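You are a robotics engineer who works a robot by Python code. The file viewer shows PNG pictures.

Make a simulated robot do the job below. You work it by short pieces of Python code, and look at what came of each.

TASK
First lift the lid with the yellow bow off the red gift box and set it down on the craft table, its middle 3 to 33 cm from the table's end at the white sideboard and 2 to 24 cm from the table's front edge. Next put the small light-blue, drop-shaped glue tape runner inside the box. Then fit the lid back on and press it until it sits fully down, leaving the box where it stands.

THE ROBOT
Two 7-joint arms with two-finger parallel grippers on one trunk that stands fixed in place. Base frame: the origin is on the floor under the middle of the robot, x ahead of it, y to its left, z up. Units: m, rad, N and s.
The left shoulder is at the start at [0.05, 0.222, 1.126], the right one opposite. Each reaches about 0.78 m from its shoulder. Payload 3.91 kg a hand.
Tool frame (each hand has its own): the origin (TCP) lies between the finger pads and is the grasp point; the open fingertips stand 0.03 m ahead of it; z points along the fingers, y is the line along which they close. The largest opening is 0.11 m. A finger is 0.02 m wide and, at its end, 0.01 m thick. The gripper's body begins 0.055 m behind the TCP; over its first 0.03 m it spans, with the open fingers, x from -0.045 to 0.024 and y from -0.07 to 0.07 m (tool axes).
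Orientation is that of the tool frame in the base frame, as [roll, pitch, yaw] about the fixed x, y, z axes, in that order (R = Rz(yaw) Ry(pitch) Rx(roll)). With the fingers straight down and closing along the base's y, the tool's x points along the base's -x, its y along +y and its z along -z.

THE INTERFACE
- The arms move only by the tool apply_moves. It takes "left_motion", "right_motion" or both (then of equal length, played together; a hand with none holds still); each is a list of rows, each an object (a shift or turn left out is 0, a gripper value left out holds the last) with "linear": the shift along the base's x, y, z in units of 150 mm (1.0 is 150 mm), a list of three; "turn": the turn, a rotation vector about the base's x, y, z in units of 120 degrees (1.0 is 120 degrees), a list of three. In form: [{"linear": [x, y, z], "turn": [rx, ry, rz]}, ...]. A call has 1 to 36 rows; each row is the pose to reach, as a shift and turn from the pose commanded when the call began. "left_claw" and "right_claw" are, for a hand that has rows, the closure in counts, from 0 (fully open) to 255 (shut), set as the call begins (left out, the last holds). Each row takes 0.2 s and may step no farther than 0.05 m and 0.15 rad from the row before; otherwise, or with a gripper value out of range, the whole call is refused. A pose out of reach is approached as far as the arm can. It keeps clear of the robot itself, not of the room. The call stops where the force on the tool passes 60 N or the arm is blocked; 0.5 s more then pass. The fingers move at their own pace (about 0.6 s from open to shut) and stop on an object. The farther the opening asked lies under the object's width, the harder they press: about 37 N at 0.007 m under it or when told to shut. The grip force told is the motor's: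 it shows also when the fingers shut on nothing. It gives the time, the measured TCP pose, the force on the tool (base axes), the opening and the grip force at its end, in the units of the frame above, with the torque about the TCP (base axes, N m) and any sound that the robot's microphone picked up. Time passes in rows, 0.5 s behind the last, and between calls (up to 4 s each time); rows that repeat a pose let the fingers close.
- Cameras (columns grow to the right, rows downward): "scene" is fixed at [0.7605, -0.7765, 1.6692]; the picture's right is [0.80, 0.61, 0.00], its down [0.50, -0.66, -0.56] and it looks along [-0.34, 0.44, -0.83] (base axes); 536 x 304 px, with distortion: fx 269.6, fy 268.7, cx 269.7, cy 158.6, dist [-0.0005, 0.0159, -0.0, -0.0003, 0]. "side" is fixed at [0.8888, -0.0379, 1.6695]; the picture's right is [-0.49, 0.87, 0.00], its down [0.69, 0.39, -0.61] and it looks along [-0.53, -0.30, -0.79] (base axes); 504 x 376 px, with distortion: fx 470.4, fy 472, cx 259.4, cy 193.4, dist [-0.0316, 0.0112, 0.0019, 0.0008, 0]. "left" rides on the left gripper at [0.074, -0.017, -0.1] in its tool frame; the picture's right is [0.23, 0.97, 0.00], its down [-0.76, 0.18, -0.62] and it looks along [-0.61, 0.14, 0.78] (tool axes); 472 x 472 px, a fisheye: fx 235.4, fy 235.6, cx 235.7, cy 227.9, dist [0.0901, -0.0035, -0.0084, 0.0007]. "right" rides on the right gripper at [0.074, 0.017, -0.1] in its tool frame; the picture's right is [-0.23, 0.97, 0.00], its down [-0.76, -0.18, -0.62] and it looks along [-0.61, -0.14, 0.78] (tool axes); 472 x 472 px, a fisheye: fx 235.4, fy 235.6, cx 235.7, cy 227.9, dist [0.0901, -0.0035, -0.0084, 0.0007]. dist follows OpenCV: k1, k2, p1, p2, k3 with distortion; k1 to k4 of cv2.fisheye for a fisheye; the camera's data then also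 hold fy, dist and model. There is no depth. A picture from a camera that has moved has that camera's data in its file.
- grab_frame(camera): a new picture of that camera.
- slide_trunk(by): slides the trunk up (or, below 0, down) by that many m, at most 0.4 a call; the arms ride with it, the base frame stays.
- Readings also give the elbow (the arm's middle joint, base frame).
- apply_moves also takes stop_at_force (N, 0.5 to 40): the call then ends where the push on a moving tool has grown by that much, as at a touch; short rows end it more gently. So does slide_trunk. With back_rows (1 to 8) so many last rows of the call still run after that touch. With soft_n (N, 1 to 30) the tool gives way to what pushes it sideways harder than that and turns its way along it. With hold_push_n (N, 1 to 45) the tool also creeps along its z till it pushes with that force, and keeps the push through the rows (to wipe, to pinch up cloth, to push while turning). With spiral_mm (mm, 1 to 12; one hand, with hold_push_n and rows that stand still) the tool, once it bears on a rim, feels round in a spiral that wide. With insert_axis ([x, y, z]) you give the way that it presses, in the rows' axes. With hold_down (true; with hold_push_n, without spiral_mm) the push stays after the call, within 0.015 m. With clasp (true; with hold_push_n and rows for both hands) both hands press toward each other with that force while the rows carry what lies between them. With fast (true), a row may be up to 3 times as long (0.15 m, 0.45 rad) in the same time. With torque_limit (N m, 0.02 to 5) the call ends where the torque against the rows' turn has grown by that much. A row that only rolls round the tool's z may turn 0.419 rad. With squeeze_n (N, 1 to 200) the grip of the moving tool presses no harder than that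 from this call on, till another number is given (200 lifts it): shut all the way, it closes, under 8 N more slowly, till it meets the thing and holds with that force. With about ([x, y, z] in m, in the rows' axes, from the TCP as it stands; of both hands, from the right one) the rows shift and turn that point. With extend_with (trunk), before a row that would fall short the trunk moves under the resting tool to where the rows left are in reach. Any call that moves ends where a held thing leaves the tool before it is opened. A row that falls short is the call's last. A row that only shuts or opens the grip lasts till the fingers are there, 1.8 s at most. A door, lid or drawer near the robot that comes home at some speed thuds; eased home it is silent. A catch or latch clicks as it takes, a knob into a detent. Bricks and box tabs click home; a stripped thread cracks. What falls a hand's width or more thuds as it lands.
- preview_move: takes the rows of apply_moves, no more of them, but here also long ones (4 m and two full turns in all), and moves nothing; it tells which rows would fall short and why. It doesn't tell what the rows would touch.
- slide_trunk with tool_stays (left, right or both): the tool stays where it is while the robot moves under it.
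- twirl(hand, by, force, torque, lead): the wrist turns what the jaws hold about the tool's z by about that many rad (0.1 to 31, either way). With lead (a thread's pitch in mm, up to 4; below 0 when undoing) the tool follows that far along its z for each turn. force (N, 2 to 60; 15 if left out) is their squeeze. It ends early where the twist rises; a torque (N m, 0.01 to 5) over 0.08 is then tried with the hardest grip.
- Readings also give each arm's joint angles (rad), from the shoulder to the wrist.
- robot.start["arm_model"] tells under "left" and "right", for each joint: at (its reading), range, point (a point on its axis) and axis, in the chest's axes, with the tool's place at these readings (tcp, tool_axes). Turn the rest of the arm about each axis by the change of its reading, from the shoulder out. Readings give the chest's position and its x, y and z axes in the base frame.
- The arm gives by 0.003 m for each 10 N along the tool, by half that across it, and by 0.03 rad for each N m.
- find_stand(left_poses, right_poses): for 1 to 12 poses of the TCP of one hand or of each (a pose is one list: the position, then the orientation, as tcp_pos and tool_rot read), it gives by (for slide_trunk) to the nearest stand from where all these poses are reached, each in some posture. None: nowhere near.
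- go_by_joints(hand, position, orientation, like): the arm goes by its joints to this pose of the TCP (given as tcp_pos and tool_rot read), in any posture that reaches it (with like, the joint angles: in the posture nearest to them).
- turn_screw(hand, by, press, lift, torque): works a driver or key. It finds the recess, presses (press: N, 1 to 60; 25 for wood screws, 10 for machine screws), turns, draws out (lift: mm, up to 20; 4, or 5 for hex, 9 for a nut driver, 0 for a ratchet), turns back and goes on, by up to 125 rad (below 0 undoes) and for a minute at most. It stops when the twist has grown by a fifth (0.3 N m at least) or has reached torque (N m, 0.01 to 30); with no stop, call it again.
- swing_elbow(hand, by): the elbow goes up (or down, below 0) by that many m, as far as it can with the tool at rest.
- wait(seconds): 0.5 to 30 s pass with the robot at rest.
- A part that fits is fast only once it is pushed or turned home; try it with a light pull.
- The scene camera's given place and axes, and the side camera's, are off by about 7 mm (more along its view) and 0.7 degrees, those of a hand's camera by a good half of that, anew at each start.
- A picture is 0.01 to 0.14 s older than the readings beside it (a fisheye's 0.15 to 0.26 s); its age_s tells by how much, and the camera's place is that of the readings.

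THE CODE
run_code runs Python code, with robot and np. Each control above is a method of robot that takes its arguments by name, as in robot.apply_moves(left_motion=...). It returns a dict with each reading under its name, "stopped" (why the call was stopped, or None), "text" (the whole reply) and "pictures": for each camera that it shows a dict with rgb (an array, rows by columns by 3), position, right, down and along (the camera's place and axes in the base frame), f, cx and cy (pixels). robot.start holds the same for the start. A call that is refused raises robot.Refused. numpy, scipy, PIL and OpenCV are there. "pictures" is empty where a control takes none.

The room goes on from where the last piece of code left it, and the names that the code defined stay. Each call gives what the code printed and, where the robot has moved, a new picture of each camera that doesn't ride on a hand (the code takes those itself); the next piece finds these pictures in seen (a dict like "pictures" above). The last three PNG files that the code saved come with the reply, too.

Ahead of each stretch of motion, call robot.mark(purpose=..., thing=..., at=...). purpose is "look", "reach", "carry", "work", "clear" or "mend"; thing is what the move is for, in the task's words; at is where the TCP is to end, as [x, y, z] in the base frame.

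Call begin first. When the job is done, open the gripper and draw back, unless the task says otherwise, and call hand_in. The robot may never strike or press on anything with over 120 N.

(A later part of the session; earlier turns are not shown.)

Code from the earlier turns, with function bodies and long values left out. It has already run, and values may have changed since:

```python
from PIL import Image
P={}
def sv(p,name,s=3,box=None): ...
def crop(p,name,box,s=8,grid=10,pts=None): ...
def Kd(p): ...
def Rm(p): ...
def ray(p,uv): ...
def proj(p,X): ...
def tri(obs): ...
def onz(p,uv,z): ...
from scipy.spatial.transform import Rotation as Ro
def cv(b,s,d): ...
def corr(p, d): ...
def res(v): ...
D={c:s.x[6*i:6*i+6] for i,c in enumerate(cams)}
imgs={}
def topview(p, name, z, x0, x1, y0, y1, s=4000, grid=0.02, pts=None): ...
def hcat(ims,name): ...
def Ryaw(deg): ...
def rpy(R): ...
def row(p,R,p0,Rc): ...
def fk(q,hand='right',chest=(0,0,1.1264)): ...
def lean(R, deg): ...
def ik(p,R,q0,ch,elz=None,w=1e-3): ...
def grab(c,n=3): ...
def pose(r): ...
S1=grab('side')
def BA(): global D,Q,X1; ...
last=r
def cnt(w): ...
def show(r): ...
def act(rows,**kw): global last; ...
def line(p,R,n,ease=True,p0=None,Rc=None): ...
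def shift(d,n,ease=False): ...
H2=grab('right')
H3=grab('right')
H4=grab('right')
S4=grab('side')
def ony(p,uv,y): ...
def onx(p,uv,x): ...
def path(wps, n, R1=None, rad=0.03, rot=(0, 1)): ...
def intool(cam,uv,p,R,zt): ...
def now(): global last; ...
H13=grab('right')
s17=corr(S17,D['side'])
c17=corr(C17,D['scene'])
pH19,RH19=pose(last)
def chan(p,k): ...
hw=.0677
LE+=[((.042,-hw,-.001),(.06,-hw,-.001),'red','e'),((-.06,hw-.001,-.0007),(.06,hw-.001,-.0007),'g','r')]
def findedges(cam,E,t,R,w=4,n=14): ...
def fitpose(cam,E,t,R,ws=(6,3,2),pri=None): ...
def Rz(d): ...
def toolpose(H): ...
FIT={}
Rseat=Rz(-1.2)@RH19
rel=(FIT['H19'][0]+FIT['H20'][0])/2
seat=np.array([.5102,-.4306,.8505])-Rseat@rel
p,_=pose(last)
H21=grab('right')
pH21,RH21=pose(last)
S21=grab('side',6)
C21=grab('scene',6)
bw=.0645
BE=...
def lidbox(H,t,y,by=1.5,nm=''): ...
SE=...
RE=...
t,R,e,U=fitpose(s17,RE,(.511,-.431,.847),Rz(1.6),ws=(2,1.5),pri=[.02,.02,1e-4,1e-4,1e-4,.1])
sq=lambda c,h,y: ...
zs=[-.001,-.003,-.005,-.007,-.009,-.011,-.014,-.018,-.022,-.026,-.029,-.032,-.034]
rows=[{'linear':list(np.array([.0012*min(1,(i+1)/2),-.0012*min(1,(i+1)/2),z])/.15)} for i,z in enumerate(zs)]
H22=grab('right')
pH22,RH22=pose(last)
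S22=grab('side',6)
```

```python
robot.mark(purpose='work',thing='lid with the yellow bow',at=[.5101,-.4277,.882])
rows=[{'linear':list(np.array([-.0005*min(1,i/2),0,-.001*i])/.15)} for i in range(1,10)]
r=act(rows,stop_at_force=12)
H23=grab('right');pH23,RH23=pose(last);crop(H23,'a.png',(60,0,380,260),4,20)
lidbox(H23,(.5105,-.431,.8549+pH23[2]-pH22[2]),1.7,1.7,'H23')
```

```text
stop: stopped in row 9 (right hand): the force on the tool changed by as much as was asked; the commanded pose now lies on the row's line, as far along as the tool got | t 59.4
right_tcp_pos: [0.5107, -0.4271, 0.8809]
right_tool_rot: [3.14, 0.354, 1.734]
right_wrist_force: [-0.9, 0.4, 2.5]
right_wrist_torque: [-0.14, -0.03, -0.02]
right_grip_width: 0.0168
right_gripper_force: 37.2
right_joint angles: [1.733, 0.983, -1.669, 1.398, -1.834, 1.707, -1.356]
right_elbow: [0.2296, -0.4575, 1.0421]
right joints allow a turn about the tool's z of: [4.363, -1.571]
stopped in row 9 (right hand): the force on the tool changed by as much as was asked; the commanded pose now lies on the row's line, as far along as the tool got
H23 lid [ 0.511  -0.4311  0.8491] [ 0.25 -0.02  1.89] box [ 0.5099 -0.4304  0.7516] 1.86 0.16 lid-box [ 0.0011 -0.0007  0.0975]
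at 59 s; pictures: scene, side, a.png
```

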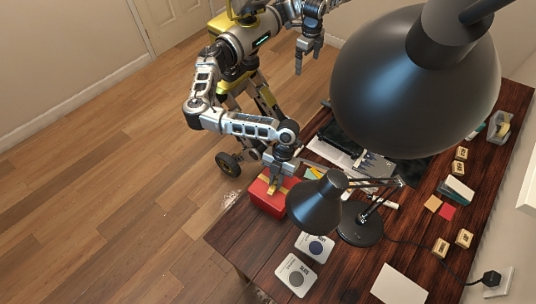

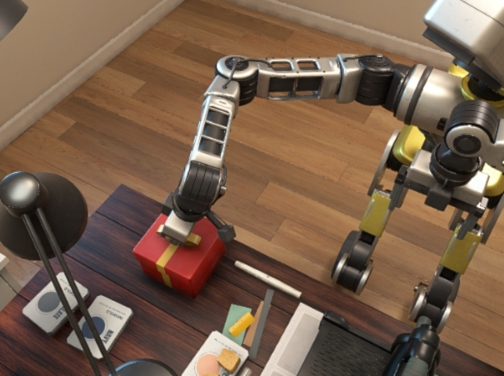

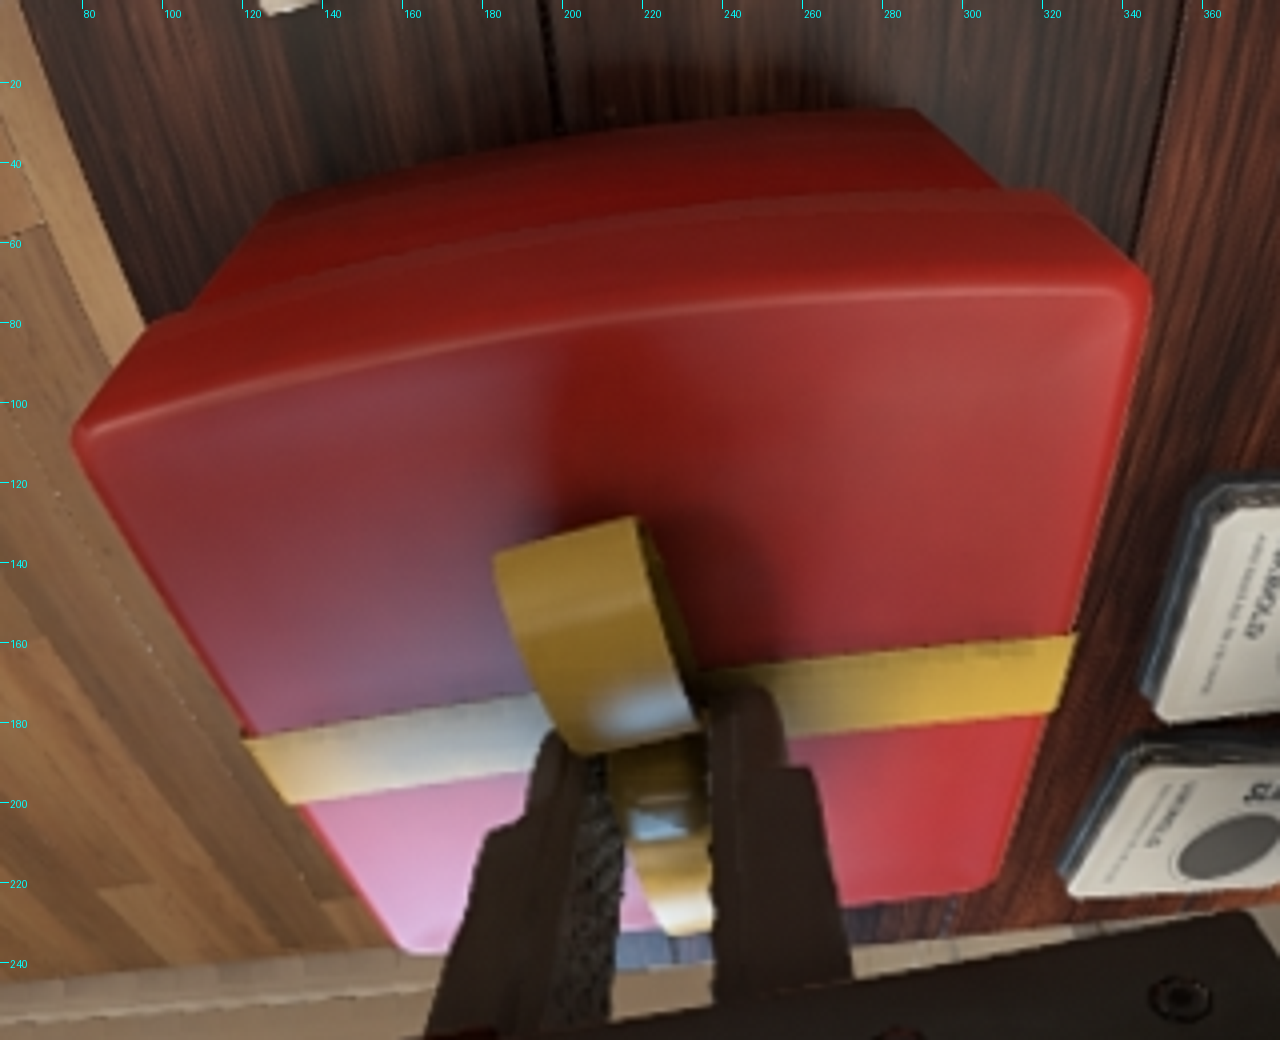

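```python
p,_=pose(last)
end=[.40,-.37,1.0]
robot.mark(purpose='clear',thing='lid with the yellow bow',at=end)
r=act([{}]*2,right_claw=cnt(.07))
H24=grab('right');lidbox(H24,(.511,-.431,.8495),1.8,1.8,'H24')
r=act(path([[p[0],p[1],.965],end],12,rad=[.045]),right_claw=0)
S25=grab('side',6);C25=grab('scene',6);H25=grab('right');L25=grab('left')
hcat([Image.fromarray(x).crop((0,150,380,376)).resize((950,565),Image.BICUBIC) for x in (imgs['side'],S25['rgb'])],'a.png')
hcat([Image.fromarray(x).crop((190,70,536,304)).resize((865,585),Image.BICUBIC) for x in (imgs['scene'],C25['rgb'])],'b.png')
crop(H25,'c.png',(100,0,472,280),3,20)
for nm,S,y in [('start',dict(P['side'],rgb=imgs['side']),0),('end',S25,1.7)]:
    t,R,e,U=fitpose(corr(S,D['side']),SE,(.511,-.431,.85),Rz(y),ws=(2.5,2),pri=[.02,.02,1e-4,1e-4,1e-4,.1]);print(nm,t,Ro.from_matrix(R).as_rotvec(degrees=True)[2].round(2),e)
```

```text
stop: None | t 60.2
right_tcp_pos: [0.5087, -0.4273, 0.8817]
right_tool_rot: [-3.141, 0.356, 1.724]
right_wrist_force: [0.7, -1.3, 2.6]
right_mean force: [-0.03, 0.12, 2.76]
right_wrist_torque: [-0.04, 0.0, 0.02]
right_grip_width: 0.0698
right_gripper_force: 0.1
right_joint angles: [1.731, 0.984, -1.669, 1.401, -1.836, 1.71, -1.344]
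right_elbow: [0.2296, -0.4575, 1.0421]
right joints allow a turn about the tool's z of: [4.363, -1.571]
H24 lid [ 0.5096 -0.4327  0.8499] [-0.04  0.78  1.02] box [ 0.5104 -0.4321  0.7521] 1.79 0.18 lid-box [-0.0009 -0.0006  0.0978]
stop: None | t 63.1
right_tcp_pos: [0.4044, -0.3688, 0.9988]
right_tool_rot: [-3.141, 0.352, 1.727]
right_wrist_force: [0.3, 0.6, 0.9]
right_wrist_torque: [-0.03, 0.03, 0.02]
right_grip_width: 0.1097
right_gripper_force: 0.0
right_joint angles: [2.313, 1.086, -1.951, 1.834, -1.492, 1.937, -1.094]
right_elbow: [0.1694, -0.4773, 1.1141]
right joints allow a turn about the tool's z of: [4.014, -1.92]
start [ 0.5105 -0.4306  0.85  ] -0.82 0.18169132130953036
end [ 0.5104 -0.4309  0.85  ] 1.31 0.18659938052141317
at 63 s; pictures: scene, side, a.png, b.png, c.png
```

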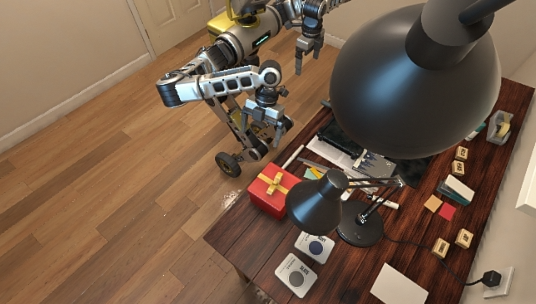

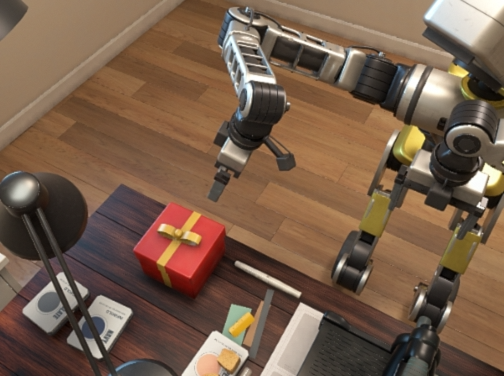

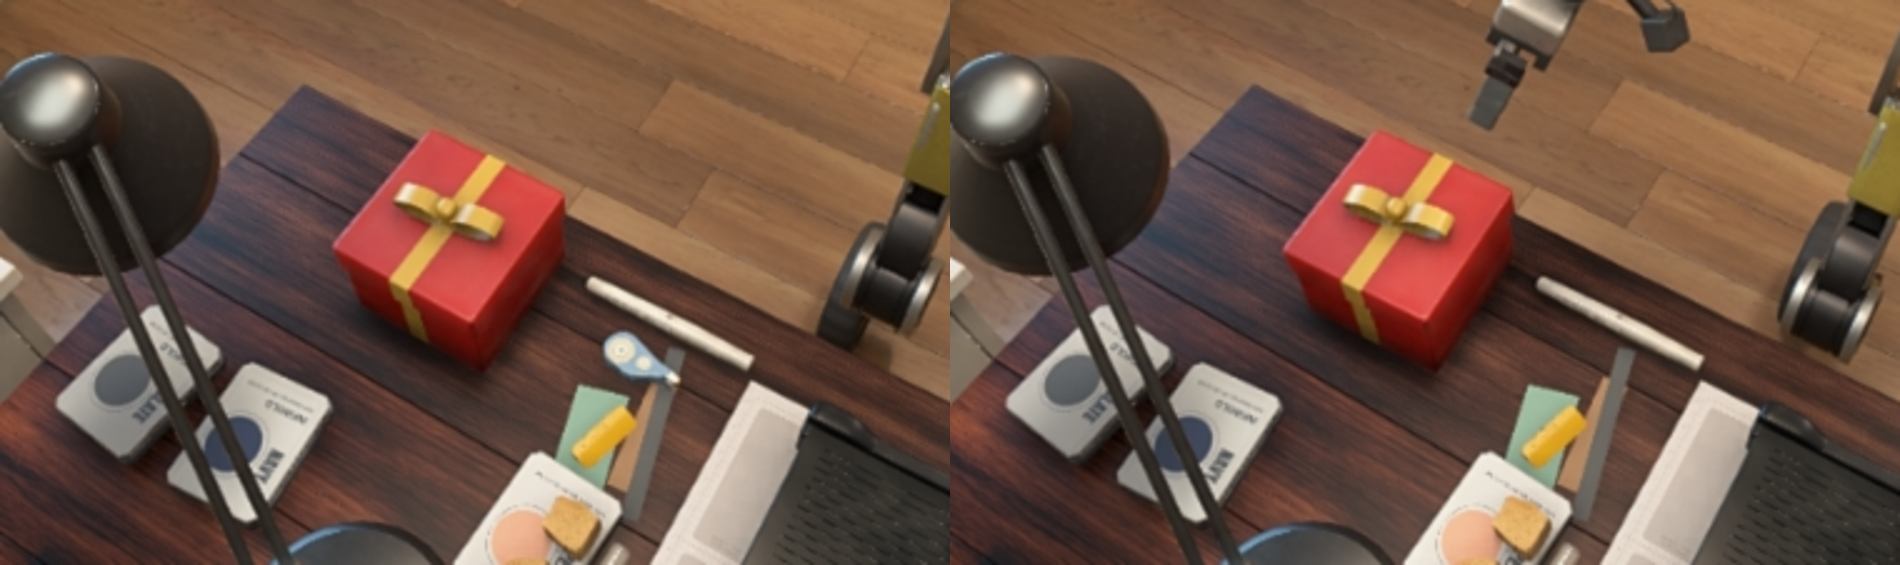

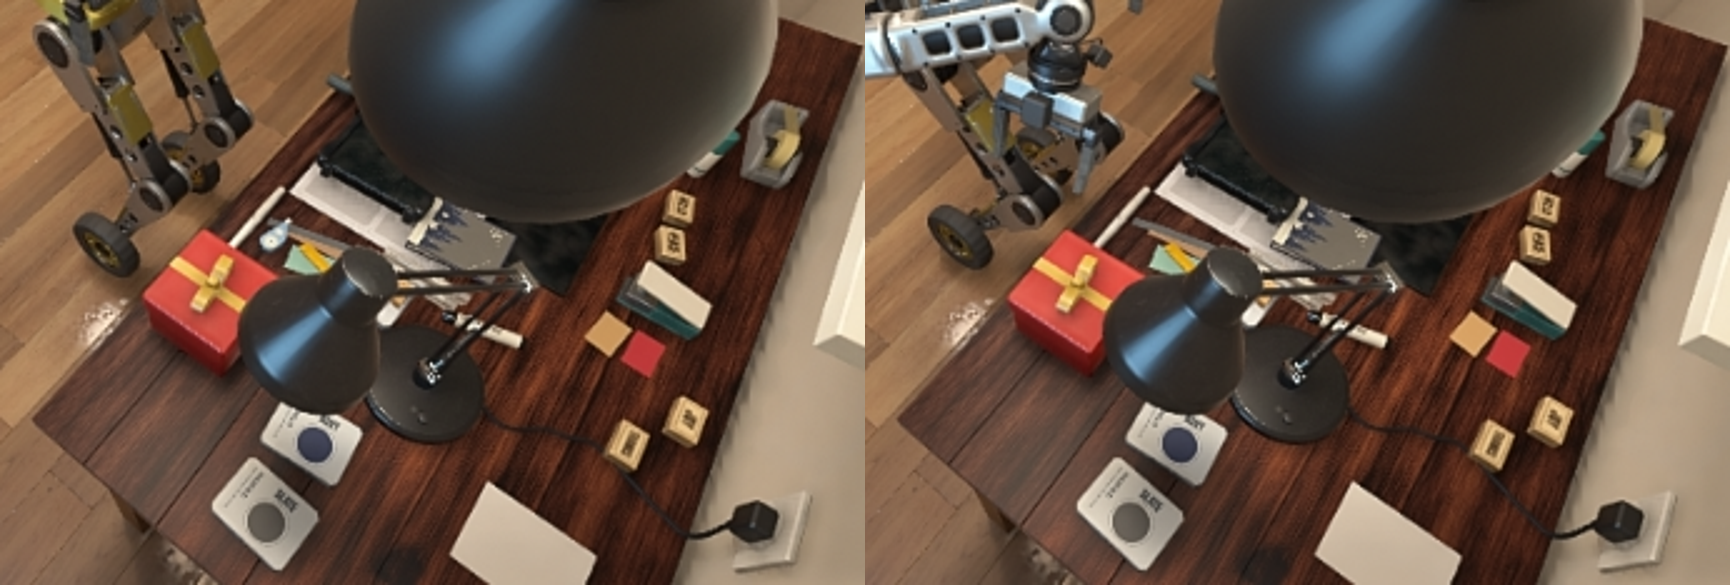

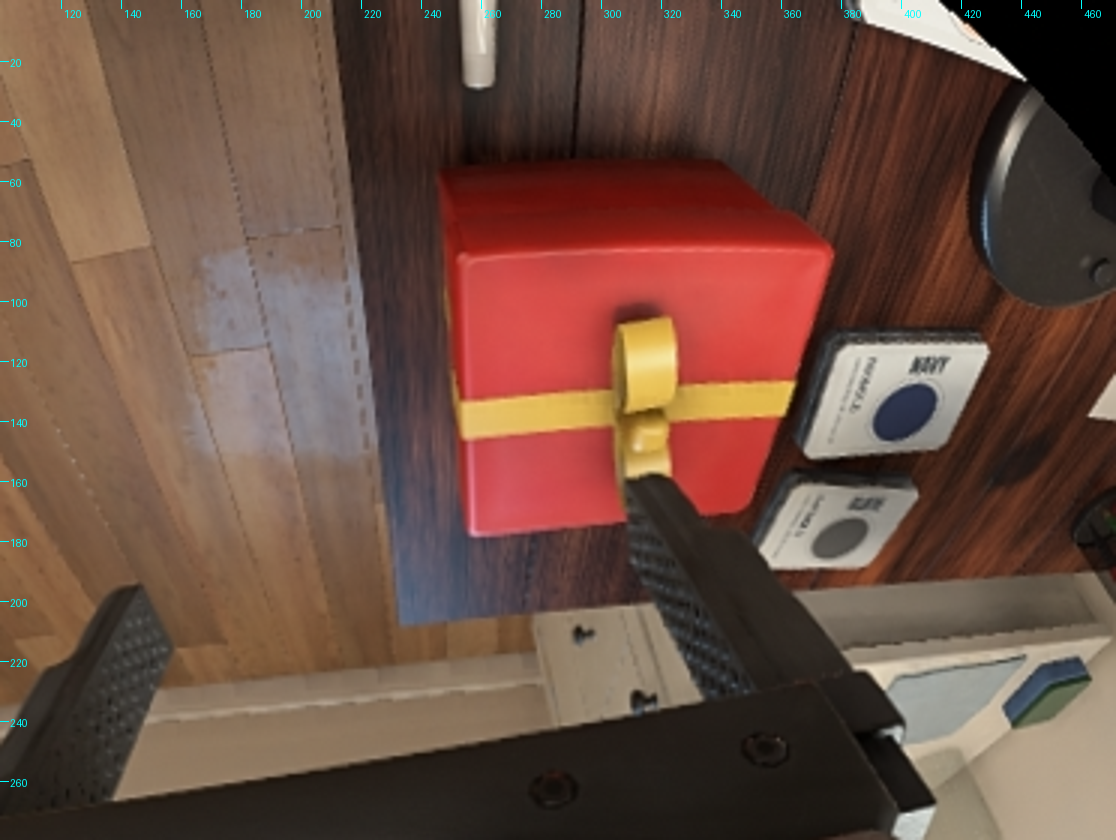

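Request:
hand_in()

```text
Handed in.
```

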